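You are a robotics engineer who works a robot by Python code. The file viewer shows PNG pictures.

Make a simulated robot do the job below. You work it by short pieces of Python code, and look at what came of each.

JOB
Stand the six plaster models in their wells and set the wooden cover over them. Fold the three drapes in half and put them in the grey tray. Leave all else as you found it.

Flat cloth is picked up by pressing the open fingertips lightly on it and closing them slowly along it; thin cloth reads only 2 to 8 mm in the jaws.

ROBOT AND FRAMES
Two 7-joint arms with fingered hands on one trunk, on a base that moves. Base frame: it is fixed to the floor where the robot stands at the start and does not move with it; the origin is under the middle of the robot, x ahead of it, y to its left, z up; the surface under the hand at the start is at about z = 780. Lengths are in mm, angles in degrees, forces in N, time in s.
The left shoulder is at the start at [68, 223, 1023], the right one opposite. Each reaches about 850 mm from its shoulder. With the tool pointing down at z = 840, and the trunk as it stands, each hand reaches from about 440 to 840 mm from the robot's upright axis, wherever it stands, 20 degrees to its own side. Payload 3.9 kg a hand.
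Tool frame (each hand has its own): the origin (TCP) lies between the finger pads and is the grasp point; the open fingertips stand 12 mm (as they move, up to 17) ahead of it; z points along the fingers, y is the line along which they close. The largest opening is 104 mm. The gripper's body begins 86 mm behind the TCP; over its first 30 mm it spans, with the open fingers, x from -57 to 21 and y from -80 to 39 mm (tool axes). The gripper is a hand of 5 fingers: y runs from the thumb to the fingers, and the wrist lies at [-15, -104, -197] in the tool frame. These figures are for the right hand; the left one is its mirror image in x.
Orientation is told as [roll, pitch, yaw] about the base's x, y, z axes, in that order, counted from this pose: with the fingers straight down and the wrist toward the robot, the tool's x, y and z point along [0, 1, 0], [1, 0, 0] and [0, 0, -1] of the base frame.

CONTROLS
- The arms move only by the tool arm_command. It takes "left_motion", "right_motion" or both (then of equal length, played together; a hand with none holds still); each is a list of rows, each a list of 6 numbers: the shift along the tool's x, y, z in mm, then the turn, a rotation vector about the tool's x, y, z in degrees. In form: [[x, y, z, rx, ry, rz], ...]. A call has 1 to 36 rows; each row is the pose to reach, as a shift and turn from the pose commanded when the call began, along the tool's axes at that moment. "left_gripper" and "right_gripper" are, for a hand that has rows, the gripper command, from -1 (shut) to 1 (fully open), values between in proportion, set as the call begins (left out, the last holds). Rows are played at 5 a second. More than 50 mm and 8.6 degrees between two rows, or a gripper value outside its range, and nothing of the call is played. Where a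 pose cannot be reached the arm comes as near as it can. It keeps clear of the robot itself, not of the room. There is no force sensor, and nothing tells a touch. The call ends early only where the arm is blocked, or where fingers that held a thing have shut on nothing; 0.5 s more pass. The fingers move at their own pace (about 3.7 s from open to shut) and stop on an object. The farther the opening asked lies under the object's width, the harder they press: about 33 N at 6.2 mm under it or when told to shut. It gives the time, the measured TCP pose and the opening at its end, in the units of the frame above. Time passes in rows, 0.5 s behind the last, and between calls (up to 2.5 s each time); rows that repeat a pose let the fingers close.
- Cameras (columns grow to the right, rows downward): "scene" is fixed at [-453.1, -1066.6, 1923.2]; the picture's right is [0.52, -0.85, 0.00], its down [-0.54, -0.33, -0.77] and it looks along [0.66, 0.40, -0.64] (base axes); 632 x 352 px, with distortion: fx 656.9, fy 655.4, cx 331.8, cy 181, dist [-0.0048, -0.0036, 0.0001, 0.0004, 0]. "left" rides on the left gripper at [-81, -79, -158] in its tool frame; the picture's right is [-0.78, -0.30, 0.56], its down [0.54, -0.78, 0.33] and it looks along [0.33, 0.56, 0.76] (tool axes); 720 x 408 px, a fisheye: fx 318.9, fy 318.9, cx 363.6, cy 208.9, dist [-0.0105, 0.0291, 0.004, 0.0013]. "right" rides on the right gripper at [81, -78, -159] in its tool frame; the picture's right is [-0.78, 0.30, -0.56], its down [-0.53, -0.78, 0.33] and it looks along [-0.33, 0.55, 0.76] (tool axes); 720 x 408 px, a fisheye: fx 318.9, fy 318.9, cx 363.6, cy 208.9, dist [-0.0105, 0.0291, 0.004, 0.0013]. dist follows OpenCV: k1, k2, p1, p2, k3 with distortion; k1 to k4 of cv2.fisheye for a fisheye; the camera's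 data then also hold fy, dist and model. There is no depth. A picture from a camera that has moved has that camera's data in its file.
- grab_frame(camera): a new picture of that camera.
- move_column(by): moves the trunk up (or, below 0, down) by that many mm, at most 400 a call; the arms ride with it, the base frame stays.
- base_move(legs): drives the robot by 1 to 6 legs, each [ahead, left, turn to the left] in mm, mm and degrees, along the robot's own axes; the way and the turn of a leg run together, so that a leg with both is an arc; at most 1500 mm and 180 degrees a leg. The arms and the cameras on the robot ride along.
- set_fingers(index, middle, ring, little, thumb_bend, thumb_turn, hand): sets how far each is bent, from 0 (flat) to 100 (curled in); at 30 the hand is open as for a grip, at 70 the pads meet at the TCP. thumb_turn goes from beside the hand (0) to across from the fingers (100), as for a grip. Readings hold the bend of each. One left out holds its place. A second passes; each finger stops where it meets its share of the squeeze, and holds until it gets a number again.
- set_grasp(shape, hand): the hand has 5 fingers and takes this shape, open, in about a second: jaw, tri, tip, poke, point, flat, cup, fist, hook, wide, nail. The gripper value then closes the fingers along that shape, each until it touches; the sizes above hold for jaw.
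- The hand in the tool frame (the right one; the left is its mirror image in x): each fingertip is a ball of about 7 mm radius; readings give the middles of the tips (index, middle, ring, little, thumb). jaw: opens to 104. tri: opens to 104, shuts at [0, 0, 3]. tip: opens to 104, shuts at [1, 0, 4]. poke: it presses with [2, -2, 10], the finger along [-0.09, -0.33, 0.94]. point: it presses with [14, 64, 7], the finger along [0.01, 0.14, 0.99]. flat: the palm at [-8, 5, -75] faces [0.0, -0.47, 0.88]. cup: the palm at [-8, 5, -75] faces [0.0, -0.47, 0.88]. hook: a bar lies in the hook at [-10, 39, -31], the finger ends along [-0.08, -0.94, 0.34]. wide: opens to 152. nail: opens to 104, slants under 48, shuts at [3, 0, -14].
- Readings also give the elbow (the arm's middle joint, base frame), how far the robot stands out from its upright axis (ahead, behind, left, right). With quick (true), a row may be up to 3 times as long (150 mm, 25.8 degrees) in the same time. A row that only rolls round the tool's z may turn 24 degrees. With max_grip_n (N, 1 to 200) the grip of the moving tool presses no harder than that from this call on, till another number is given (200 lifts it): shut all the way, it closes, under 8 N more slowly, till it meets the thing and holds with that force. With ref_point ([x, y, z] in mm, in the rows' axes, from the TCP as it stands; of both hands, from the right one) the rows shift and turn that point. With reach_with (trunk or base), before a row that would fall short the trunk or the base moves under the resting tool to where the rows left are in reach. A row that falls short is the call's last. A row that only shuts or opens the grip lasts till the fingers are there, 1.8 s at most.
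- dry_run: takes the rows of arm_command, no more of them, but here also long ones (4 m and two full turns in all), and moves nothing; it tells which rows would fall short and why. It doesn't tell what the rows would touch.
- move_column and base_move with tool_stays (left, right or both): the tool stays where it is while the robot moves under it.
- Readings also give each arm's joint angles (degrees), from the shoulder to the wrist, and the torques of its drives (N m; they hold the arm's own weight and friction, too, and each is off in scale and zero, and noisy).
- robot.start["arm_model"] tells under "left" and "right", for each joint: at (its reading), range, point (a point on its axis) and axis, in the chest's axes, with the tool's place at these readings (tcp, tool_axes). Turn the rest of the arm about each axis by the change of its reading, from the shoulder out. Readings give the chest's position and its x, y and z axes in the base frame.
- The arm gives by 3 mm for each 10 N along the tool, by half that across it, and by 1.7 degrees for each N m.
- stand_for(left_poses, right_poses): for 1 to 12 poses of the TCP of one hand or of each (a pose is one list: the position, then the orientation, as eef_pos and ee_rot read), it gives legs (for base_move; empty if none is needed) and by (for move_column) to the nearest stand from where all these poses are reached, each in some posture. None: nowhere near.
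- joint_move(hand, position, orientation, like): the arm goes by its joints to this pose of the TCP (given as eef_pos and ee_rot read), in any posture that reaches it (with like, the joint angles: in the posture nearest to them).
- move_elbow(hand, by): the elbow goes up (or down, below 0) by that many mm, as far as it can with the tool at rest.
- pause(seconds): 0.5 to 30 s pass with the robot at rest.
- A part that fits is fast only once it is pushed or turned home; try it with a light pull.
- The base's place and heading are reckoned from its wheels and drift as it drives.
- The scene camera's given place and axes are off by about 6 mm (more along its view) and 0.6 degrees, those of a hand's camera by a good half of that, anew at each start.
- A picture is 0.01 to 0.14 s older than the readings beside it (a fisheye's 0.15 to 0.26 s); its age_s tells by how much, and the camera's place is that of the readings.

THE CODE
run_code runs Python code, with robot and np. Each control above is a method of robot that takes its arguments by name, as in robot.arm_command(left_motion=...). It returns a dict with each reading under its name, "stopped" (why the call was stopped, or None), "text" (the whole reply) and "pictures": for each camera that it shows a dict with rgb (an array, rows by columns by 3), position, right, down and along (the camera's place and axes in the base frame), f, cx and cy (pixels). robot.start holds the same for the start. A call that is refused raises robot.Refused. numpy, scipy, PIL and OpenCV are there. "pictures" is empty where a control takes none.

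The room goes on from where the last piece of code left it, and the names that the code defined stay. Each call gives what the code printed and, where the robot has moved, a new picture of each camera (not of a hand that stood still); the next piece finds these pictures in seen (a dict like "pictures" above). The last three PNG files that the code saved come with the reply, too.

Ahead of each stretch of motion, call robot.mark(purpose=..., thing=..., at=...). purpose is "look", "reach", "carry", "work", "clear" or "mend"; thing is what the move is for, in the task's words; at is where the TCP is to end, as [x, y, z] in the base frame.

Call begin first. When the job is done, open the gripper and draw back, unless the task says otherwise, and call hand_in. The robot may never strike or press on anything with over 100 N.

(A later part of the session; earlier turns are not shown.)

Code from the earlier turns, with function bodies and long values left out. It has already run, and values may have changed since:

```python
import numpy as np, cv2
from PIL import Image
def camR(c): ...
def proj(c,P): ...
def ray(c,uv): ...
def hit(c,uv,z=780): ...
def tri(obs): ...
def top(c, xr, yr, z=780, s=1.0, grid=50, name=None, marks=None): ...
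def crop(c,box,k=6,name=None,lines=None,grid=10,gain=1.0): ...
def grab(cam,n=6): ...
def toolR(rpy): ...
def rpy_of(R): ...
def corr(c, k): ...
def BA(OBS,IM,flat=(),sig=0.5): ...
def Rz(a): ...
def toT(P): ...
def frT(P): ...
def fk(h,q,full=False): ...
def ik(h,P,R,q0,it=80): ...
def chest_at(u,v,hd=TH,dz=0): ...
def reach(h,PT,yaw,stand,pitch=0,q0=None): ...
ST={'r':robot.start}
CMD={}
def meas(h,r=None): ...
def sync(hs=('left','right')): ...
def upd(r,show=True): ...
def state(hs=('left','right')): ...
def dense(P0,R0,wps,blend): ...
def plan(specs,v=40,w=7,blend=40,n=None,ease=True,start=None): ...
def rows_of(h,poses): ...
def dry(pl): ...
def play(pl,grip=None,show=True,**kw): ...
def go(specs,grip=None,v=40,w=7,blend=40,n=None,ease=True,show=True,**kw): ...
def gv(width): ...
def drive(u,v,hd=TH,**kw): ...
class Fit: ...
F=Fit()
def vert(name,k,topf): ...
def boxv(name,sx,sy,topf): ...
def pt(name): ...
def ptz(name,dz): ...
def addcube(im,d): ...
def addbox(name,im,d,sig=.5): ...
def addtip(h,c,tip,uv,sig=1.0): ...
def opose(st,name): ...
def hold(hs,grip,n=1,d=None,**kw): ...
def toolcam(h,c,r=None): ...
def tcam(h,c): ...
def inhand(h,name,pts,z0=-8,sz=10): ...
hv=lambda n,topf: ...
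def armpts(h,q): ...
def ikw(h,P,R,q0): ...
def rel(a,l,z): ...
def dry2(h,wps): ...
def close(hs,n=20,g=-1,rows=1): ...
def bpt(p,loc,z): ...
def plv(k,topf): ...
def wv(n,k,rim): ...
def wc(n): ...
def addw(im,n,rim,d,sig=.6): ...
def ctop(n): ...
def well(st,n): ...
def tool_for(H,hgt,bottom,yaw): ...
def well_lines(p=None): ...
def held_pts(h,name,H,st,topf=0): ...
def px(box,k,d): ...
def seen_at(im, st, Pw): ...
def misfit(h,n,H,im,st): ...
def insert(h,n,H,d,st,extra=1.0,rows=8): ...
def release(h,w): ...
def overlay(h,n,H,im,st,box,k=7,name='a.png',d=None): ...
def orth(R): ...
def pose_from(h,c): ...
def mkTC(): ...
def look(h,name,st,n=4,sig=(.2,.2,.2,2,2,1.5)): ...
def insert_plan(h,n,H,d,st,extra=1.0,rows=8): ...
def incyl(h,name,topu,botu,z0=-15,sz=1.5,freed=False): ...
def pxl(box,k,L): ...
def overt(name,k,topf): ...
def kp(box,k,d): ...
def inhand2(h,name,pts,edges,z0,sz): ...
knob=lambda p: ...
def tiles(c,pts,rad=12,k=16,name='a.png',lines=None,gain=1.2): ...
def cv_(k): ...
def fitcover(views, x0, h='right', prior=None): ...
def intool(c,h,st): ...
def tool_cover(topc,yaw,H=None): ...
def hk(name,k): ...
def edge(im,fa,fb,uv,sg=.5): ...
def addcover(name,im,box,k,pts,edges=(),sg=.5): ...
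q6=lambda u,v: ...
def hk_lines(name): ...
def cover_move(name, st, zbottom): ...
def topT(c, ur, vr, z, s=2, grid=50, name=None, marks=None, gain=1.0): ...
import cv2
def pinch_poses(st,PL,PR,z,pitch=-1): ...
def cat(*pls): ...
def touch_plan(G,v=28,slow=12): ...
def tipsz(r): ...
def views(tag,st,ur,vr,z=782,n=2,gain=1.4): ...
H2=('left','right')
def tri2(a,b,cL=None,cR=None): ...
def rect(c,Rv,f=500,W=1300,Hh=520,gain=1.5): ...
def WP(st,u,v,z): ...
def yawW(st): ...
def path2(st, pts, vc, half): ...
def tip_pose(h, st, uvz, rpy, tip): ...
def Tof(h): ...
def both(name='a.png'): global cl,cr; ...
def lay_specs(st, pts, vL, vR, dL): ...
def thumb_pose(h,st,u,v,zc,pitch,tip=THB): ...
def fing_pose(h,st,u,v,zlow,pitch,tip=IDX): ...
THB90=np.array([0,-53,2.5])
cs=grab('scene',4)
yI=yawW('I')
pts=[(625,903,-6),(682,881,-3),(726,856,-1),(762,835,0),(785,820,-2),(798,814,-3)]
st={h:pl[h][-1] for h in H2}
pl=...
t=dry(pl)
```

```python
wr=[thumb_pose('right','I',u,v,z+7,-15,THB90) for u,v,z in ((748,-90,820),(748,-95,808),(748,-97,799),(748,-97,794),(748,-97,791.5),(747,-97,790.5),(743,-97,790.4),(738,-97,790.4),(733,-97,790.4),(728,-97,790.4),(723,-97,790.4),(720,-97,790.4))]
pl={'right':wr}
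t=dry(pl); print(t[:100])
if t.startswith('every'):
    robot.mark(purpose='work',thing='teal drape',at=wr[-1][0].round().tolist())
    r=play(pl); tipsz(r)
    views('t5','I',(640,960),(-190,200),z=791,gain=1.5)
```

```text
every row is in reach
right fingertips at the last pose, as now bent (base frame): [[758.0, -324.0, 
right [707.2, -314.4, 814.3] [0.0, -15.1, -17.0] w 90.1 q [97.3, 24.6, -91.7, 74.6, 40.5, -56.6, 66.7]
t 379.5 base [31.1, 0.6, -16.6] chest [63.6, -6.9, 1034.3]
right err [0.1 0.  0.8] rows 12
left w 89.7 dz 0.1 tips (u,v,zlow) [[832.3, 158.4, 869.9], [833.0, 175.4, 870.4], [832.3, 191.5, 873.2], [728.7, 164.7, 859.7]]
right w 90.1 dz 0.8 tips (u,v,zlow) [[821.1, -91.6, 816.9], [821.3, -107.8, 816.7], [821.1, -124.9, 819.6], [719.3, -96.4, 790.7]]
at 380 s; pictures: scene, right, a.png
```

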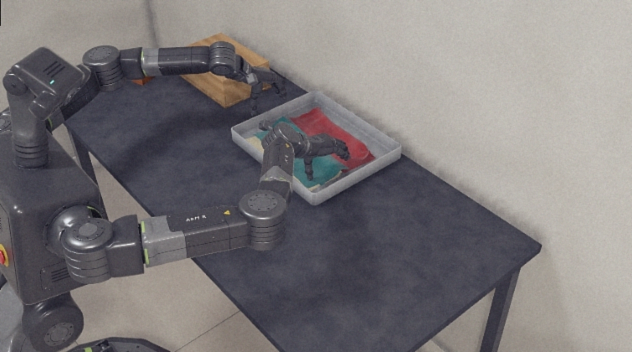

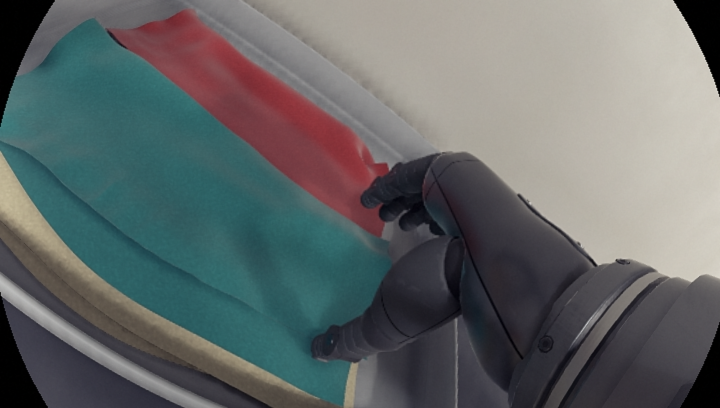

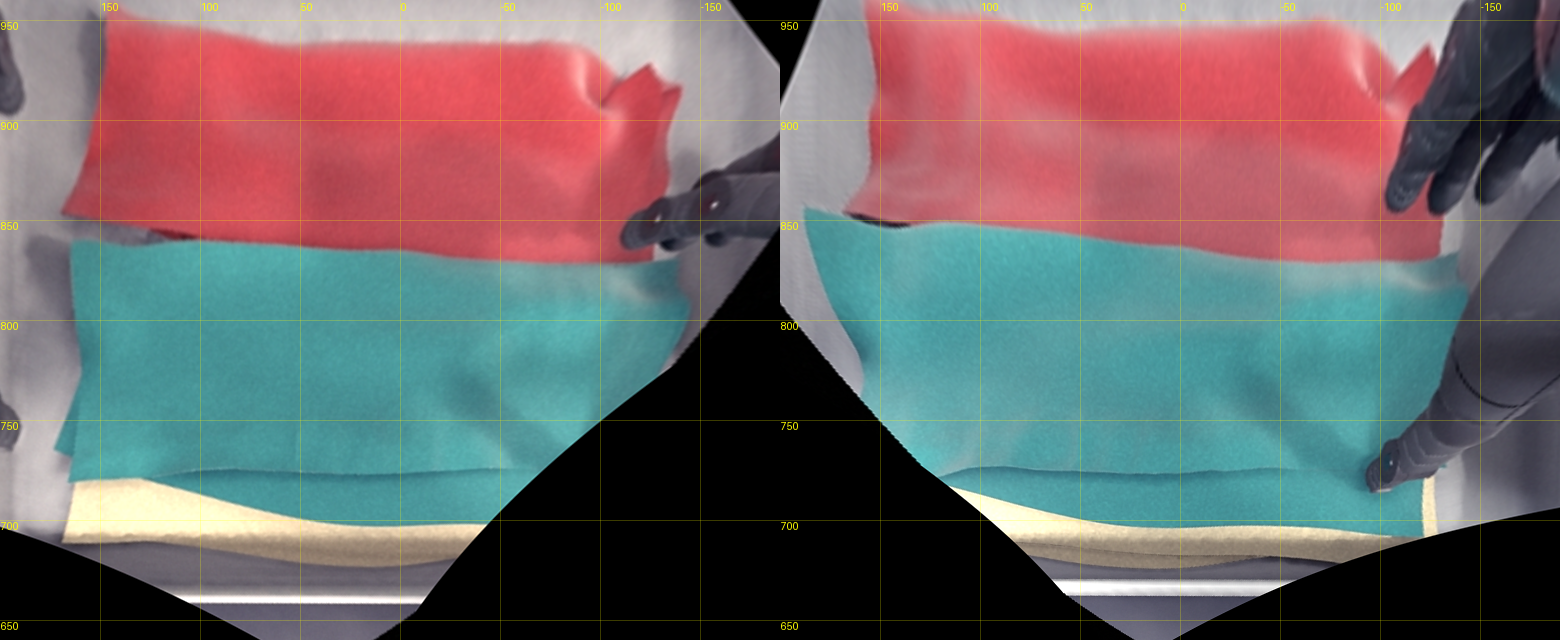

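```python
wr=[thumb_pose('right','I',u,v,z+7,-15,THB90) for u,v,z in ((722,-97,799),(736,-97,803),(749,-97,799),(751,-97,793),(751,-97,789.5),(750,-97,788),(746,-97,787.8),(741,-97,787.8),(736,-97,787.8),(731,-97,787.8),(726,-97,787.8),(722,-97,787.8))]
pl={'right':wr}
robot.mark(purpose='mend',thing='teal drape',at=wr[-1][0].round().tolist())
r=play(pl); tipsz(r)
views('t6','I',(640,960),(-190,200),z=791,gain=1.5)
```

```text
right [708.8, -314.8, 812.2] [0.0, -15.0, -17.0] w 90.1 q [97.2, 24.4, -91.8, 74.0, 40.5, -56.3, 66.6]
t 382.3 base [31.1, 0.6, -16.6] chest [63.7, -6.9, 1033.9]
right err [-0.2  0.2  1.3] rows 12
left w 89.7 dz 0.1 tips (u,v,zlow) [[832.1, 158.4, 869.9], [832.9, 175.4, 870.4], [832.2, 191.5, 873.2], [728.6, 164.7, 859.7]]
right w 90.1 dz 1.3 tips (u,v,zlow) [[822.8, -91.6, 814.7], [822.9, -107.8, 814.5], [822.8, -124.9, 817.4], [720.9, -96.3, 788.6]]
at 382 s; pictures: scene, a.png
```

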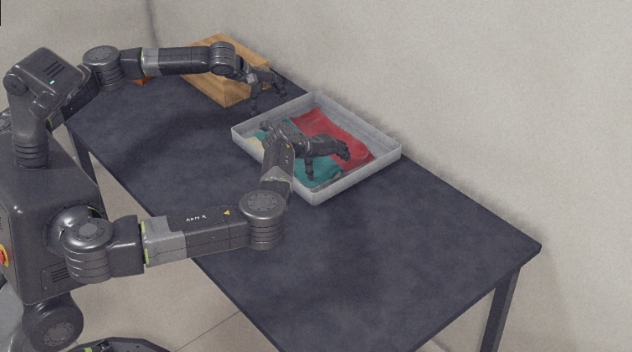

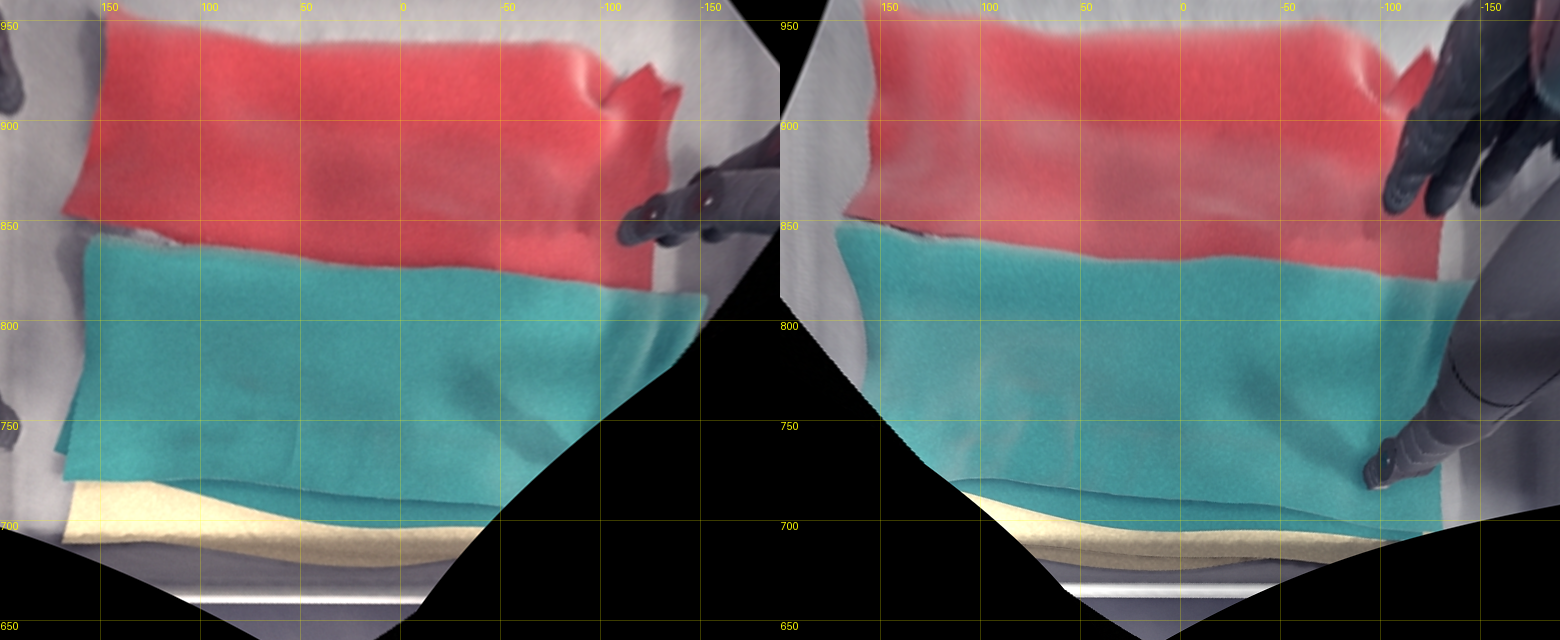

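```python
P0,_=Tof('right')
pa=plan({'right':[(WP('I',P0[0],P0[1],P0[2]+30),[0,-14,yI]),(WP('I',745,-125,890),[0,-9,yI]),(WP('I',660,-170,960),[0,-8,yI])],
         'left':[(WP('I',660,185,960),[0,-8,yI])]},v=26,w=6,blend=25)
t=dry(pa); print(len(pa['left']),t[:30])
if t.startswith('every'):
    robot.mark(purpose='clear',thing='teal drape',at=pa['right'][-1][0].round().tolist())
    r=play(pa)
    views('z0','I',(640,1000),(-200,210),z=791,n=6,gain=1.4)
    cs=grab('scene',8); crop(cs,(110,20,420,215),5,'b.png',grid=0,gain=1.3)
```

```text
11 every row is in reach
left fin
right [579.7, -352.8, 960.8] [0.0, -8.2, -16.8] w 90.8 q [113.4, 43.5, -85.6, 98.9, 62.8, -75.7, 58.1]
left [682.0, -13.7, 959.9] [0.1, -8.0, -16.8] w 89.7 q [115.2, 42.2, -88.1, 98.6, 63.6, -75.1, 59.6]
t 384.9 base [31.1, 0.6, -16.6] chest [62.5, -6.7, 1034.8]
right err [-0.6 -0.2  0.8] rows 11
left err [-0.2 -1.1 -0.1] rows 11
at 385 s; pictures: scene, right, left, a.png, b.png
```

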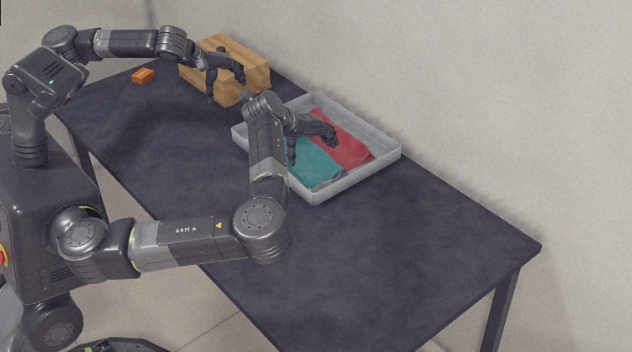

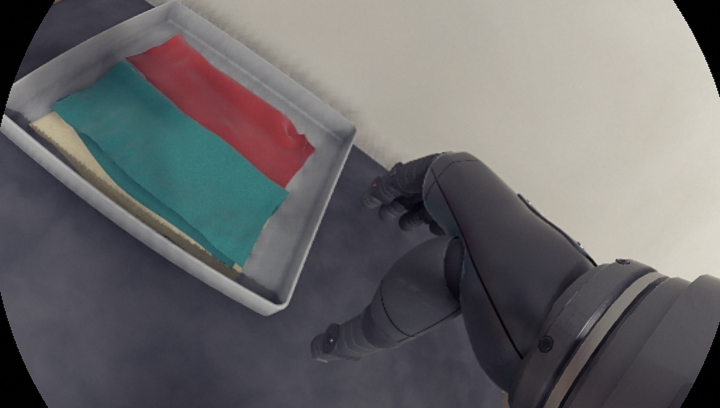

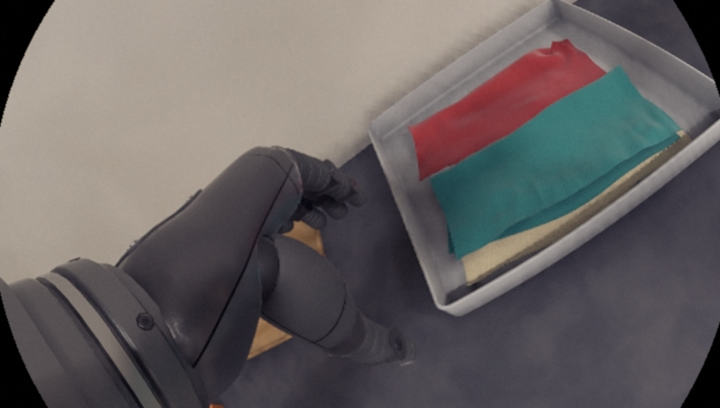

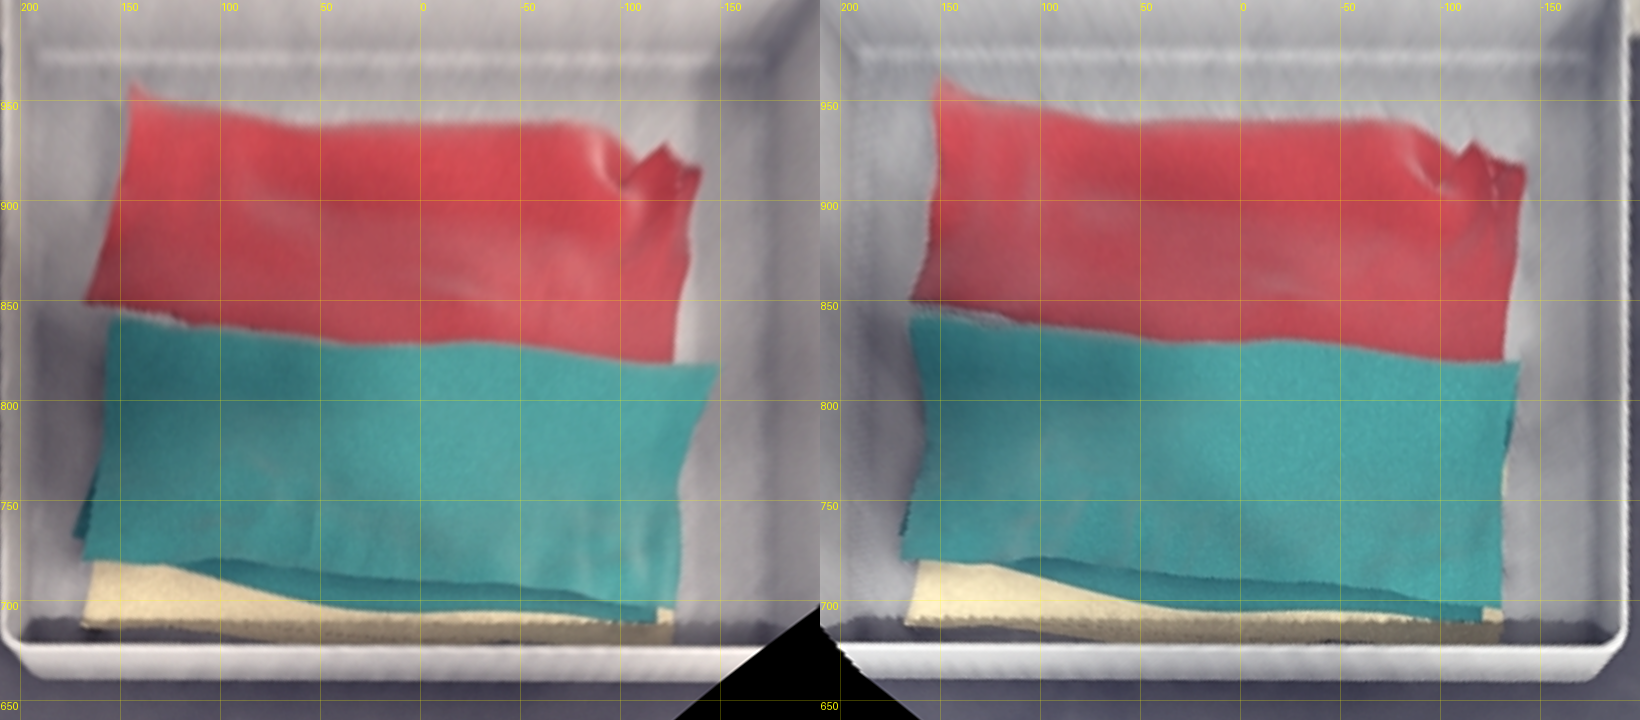

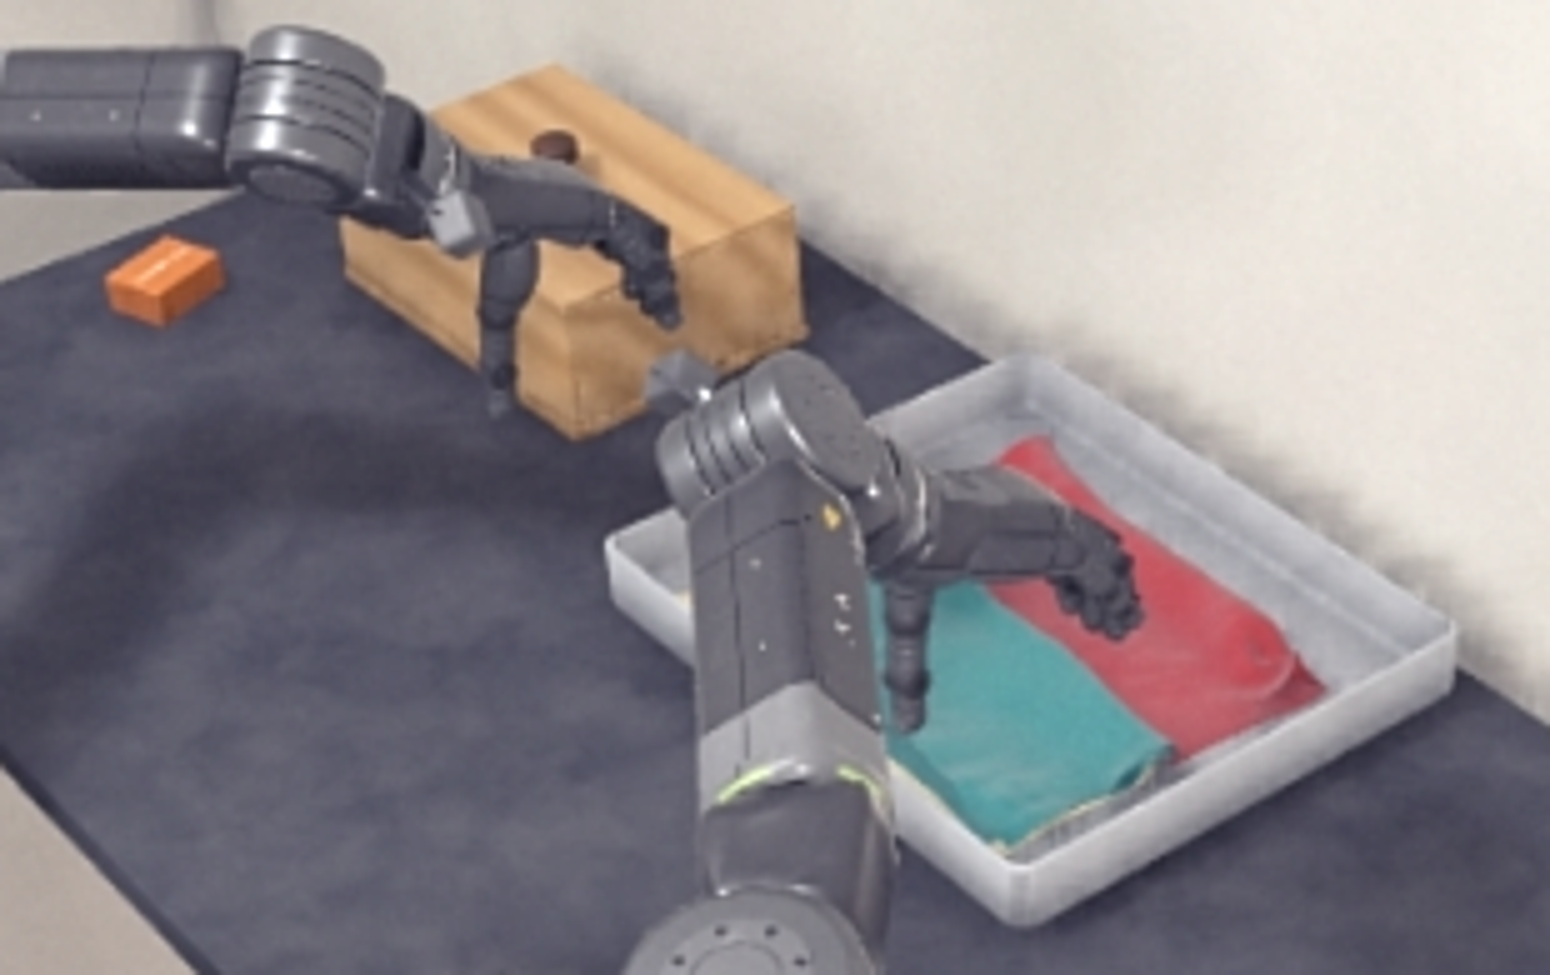

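```python
s0=robot.start['pictures']['scene']; cs=grab('scene',8)
A=crop(s0,(30,10,560,340),3,grid=0,gain=1.3); B=crop(cs,(30,10,560,340),3,grid=0,gain=1.3)
A.save('a.png'); B.save('b.png')
def edges(c): return cv2.Canny(cv2.GaussianBlur(cv2.cvtColor(np.array(crop(c,(110,20,420,215),5,grid=0)),cv2.COLOR_RGB2GRAY),(0,0),3),8,20)
e0,e1=edges(s0),edges(cs); im=np.zeros(e0.shape+(3,),np.uint8); im[...,0]=cv2.dilate(e0,np.ones((2,2))); im[...,1]=cv2.dilate(e1,np.ones((2,2))); Image.fromarray(im).save('c.png')
```

```text
at 385 s; pictures: a.png, b.png, c.png
```

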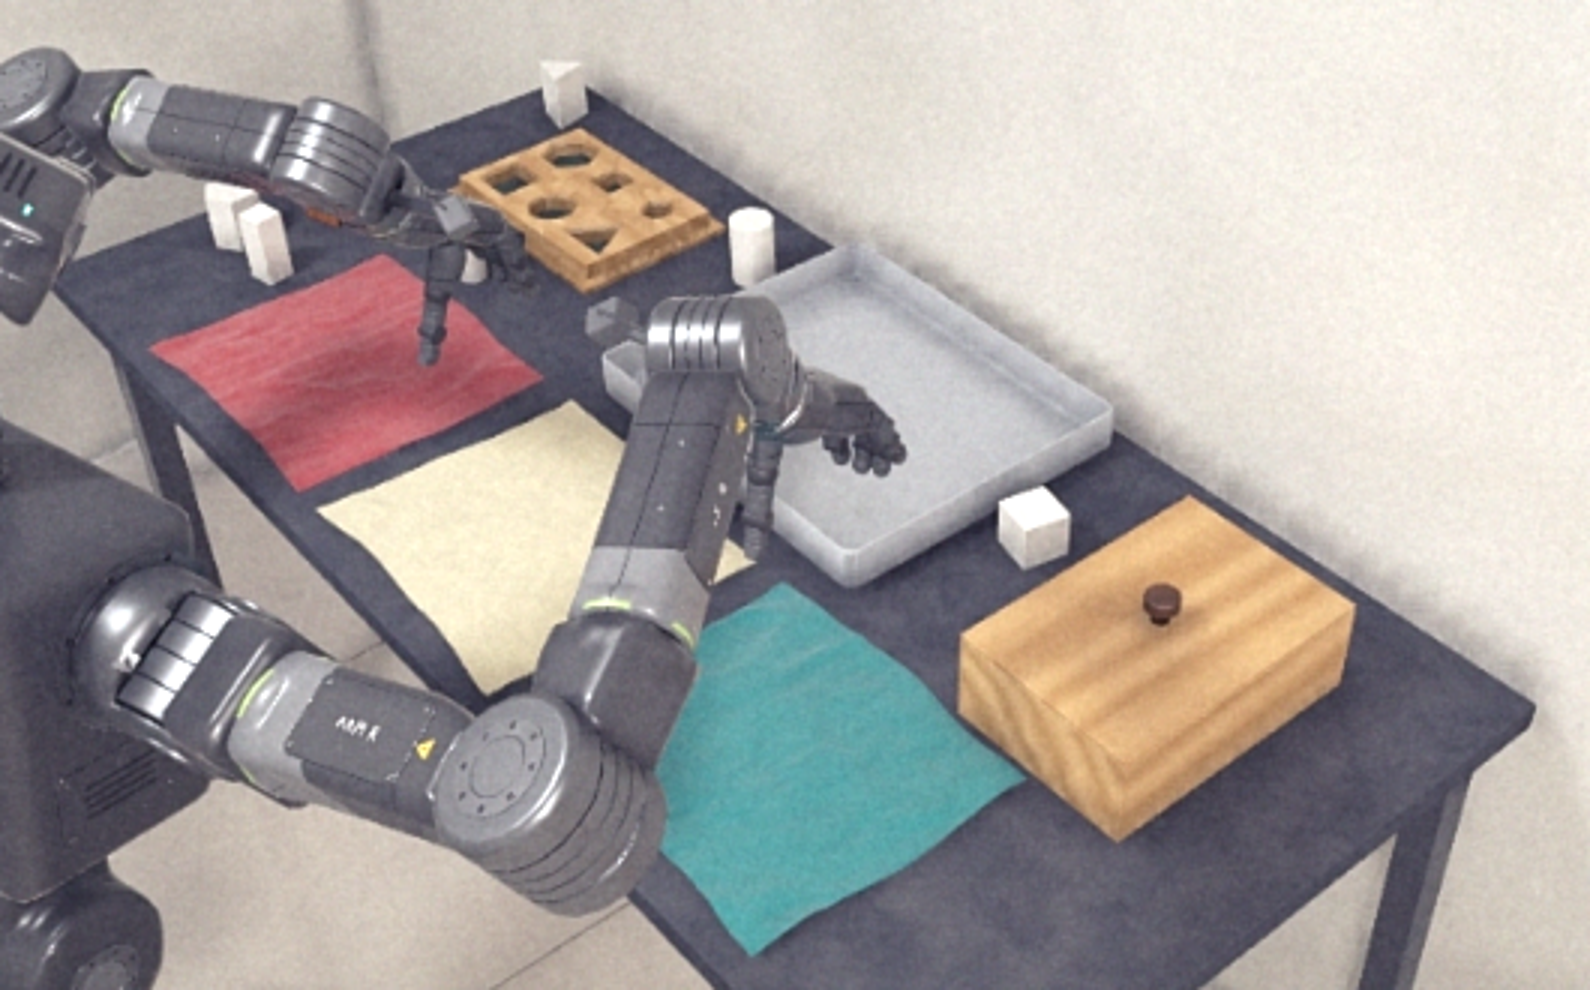

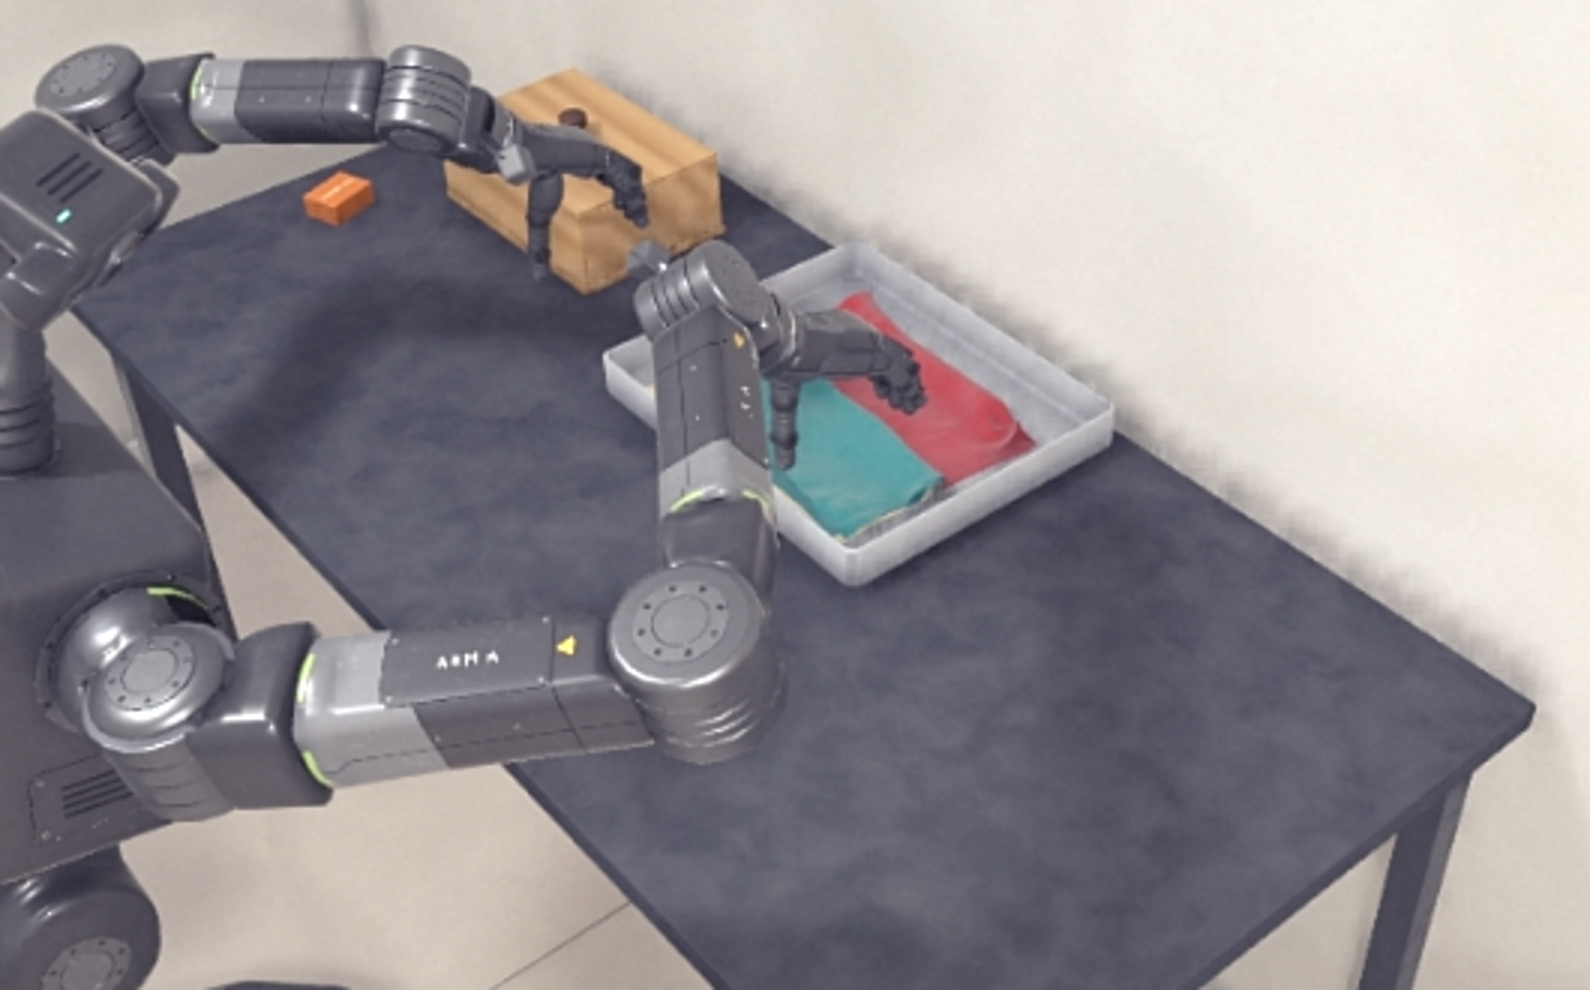

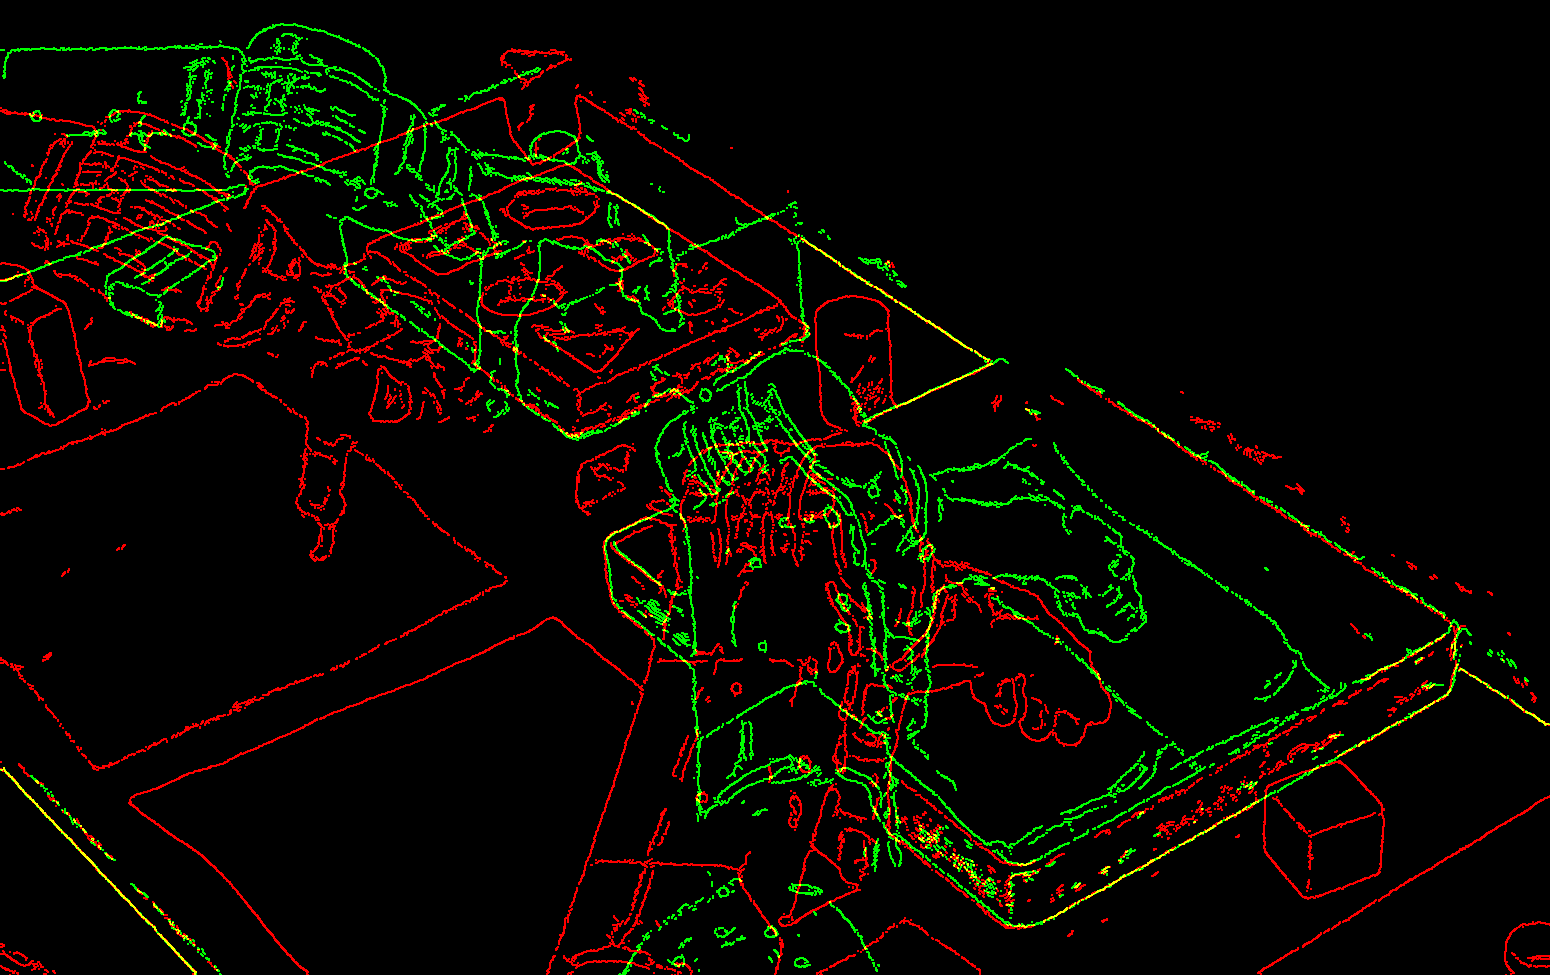

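Request:
hand_in()

```text
Handed in.
```

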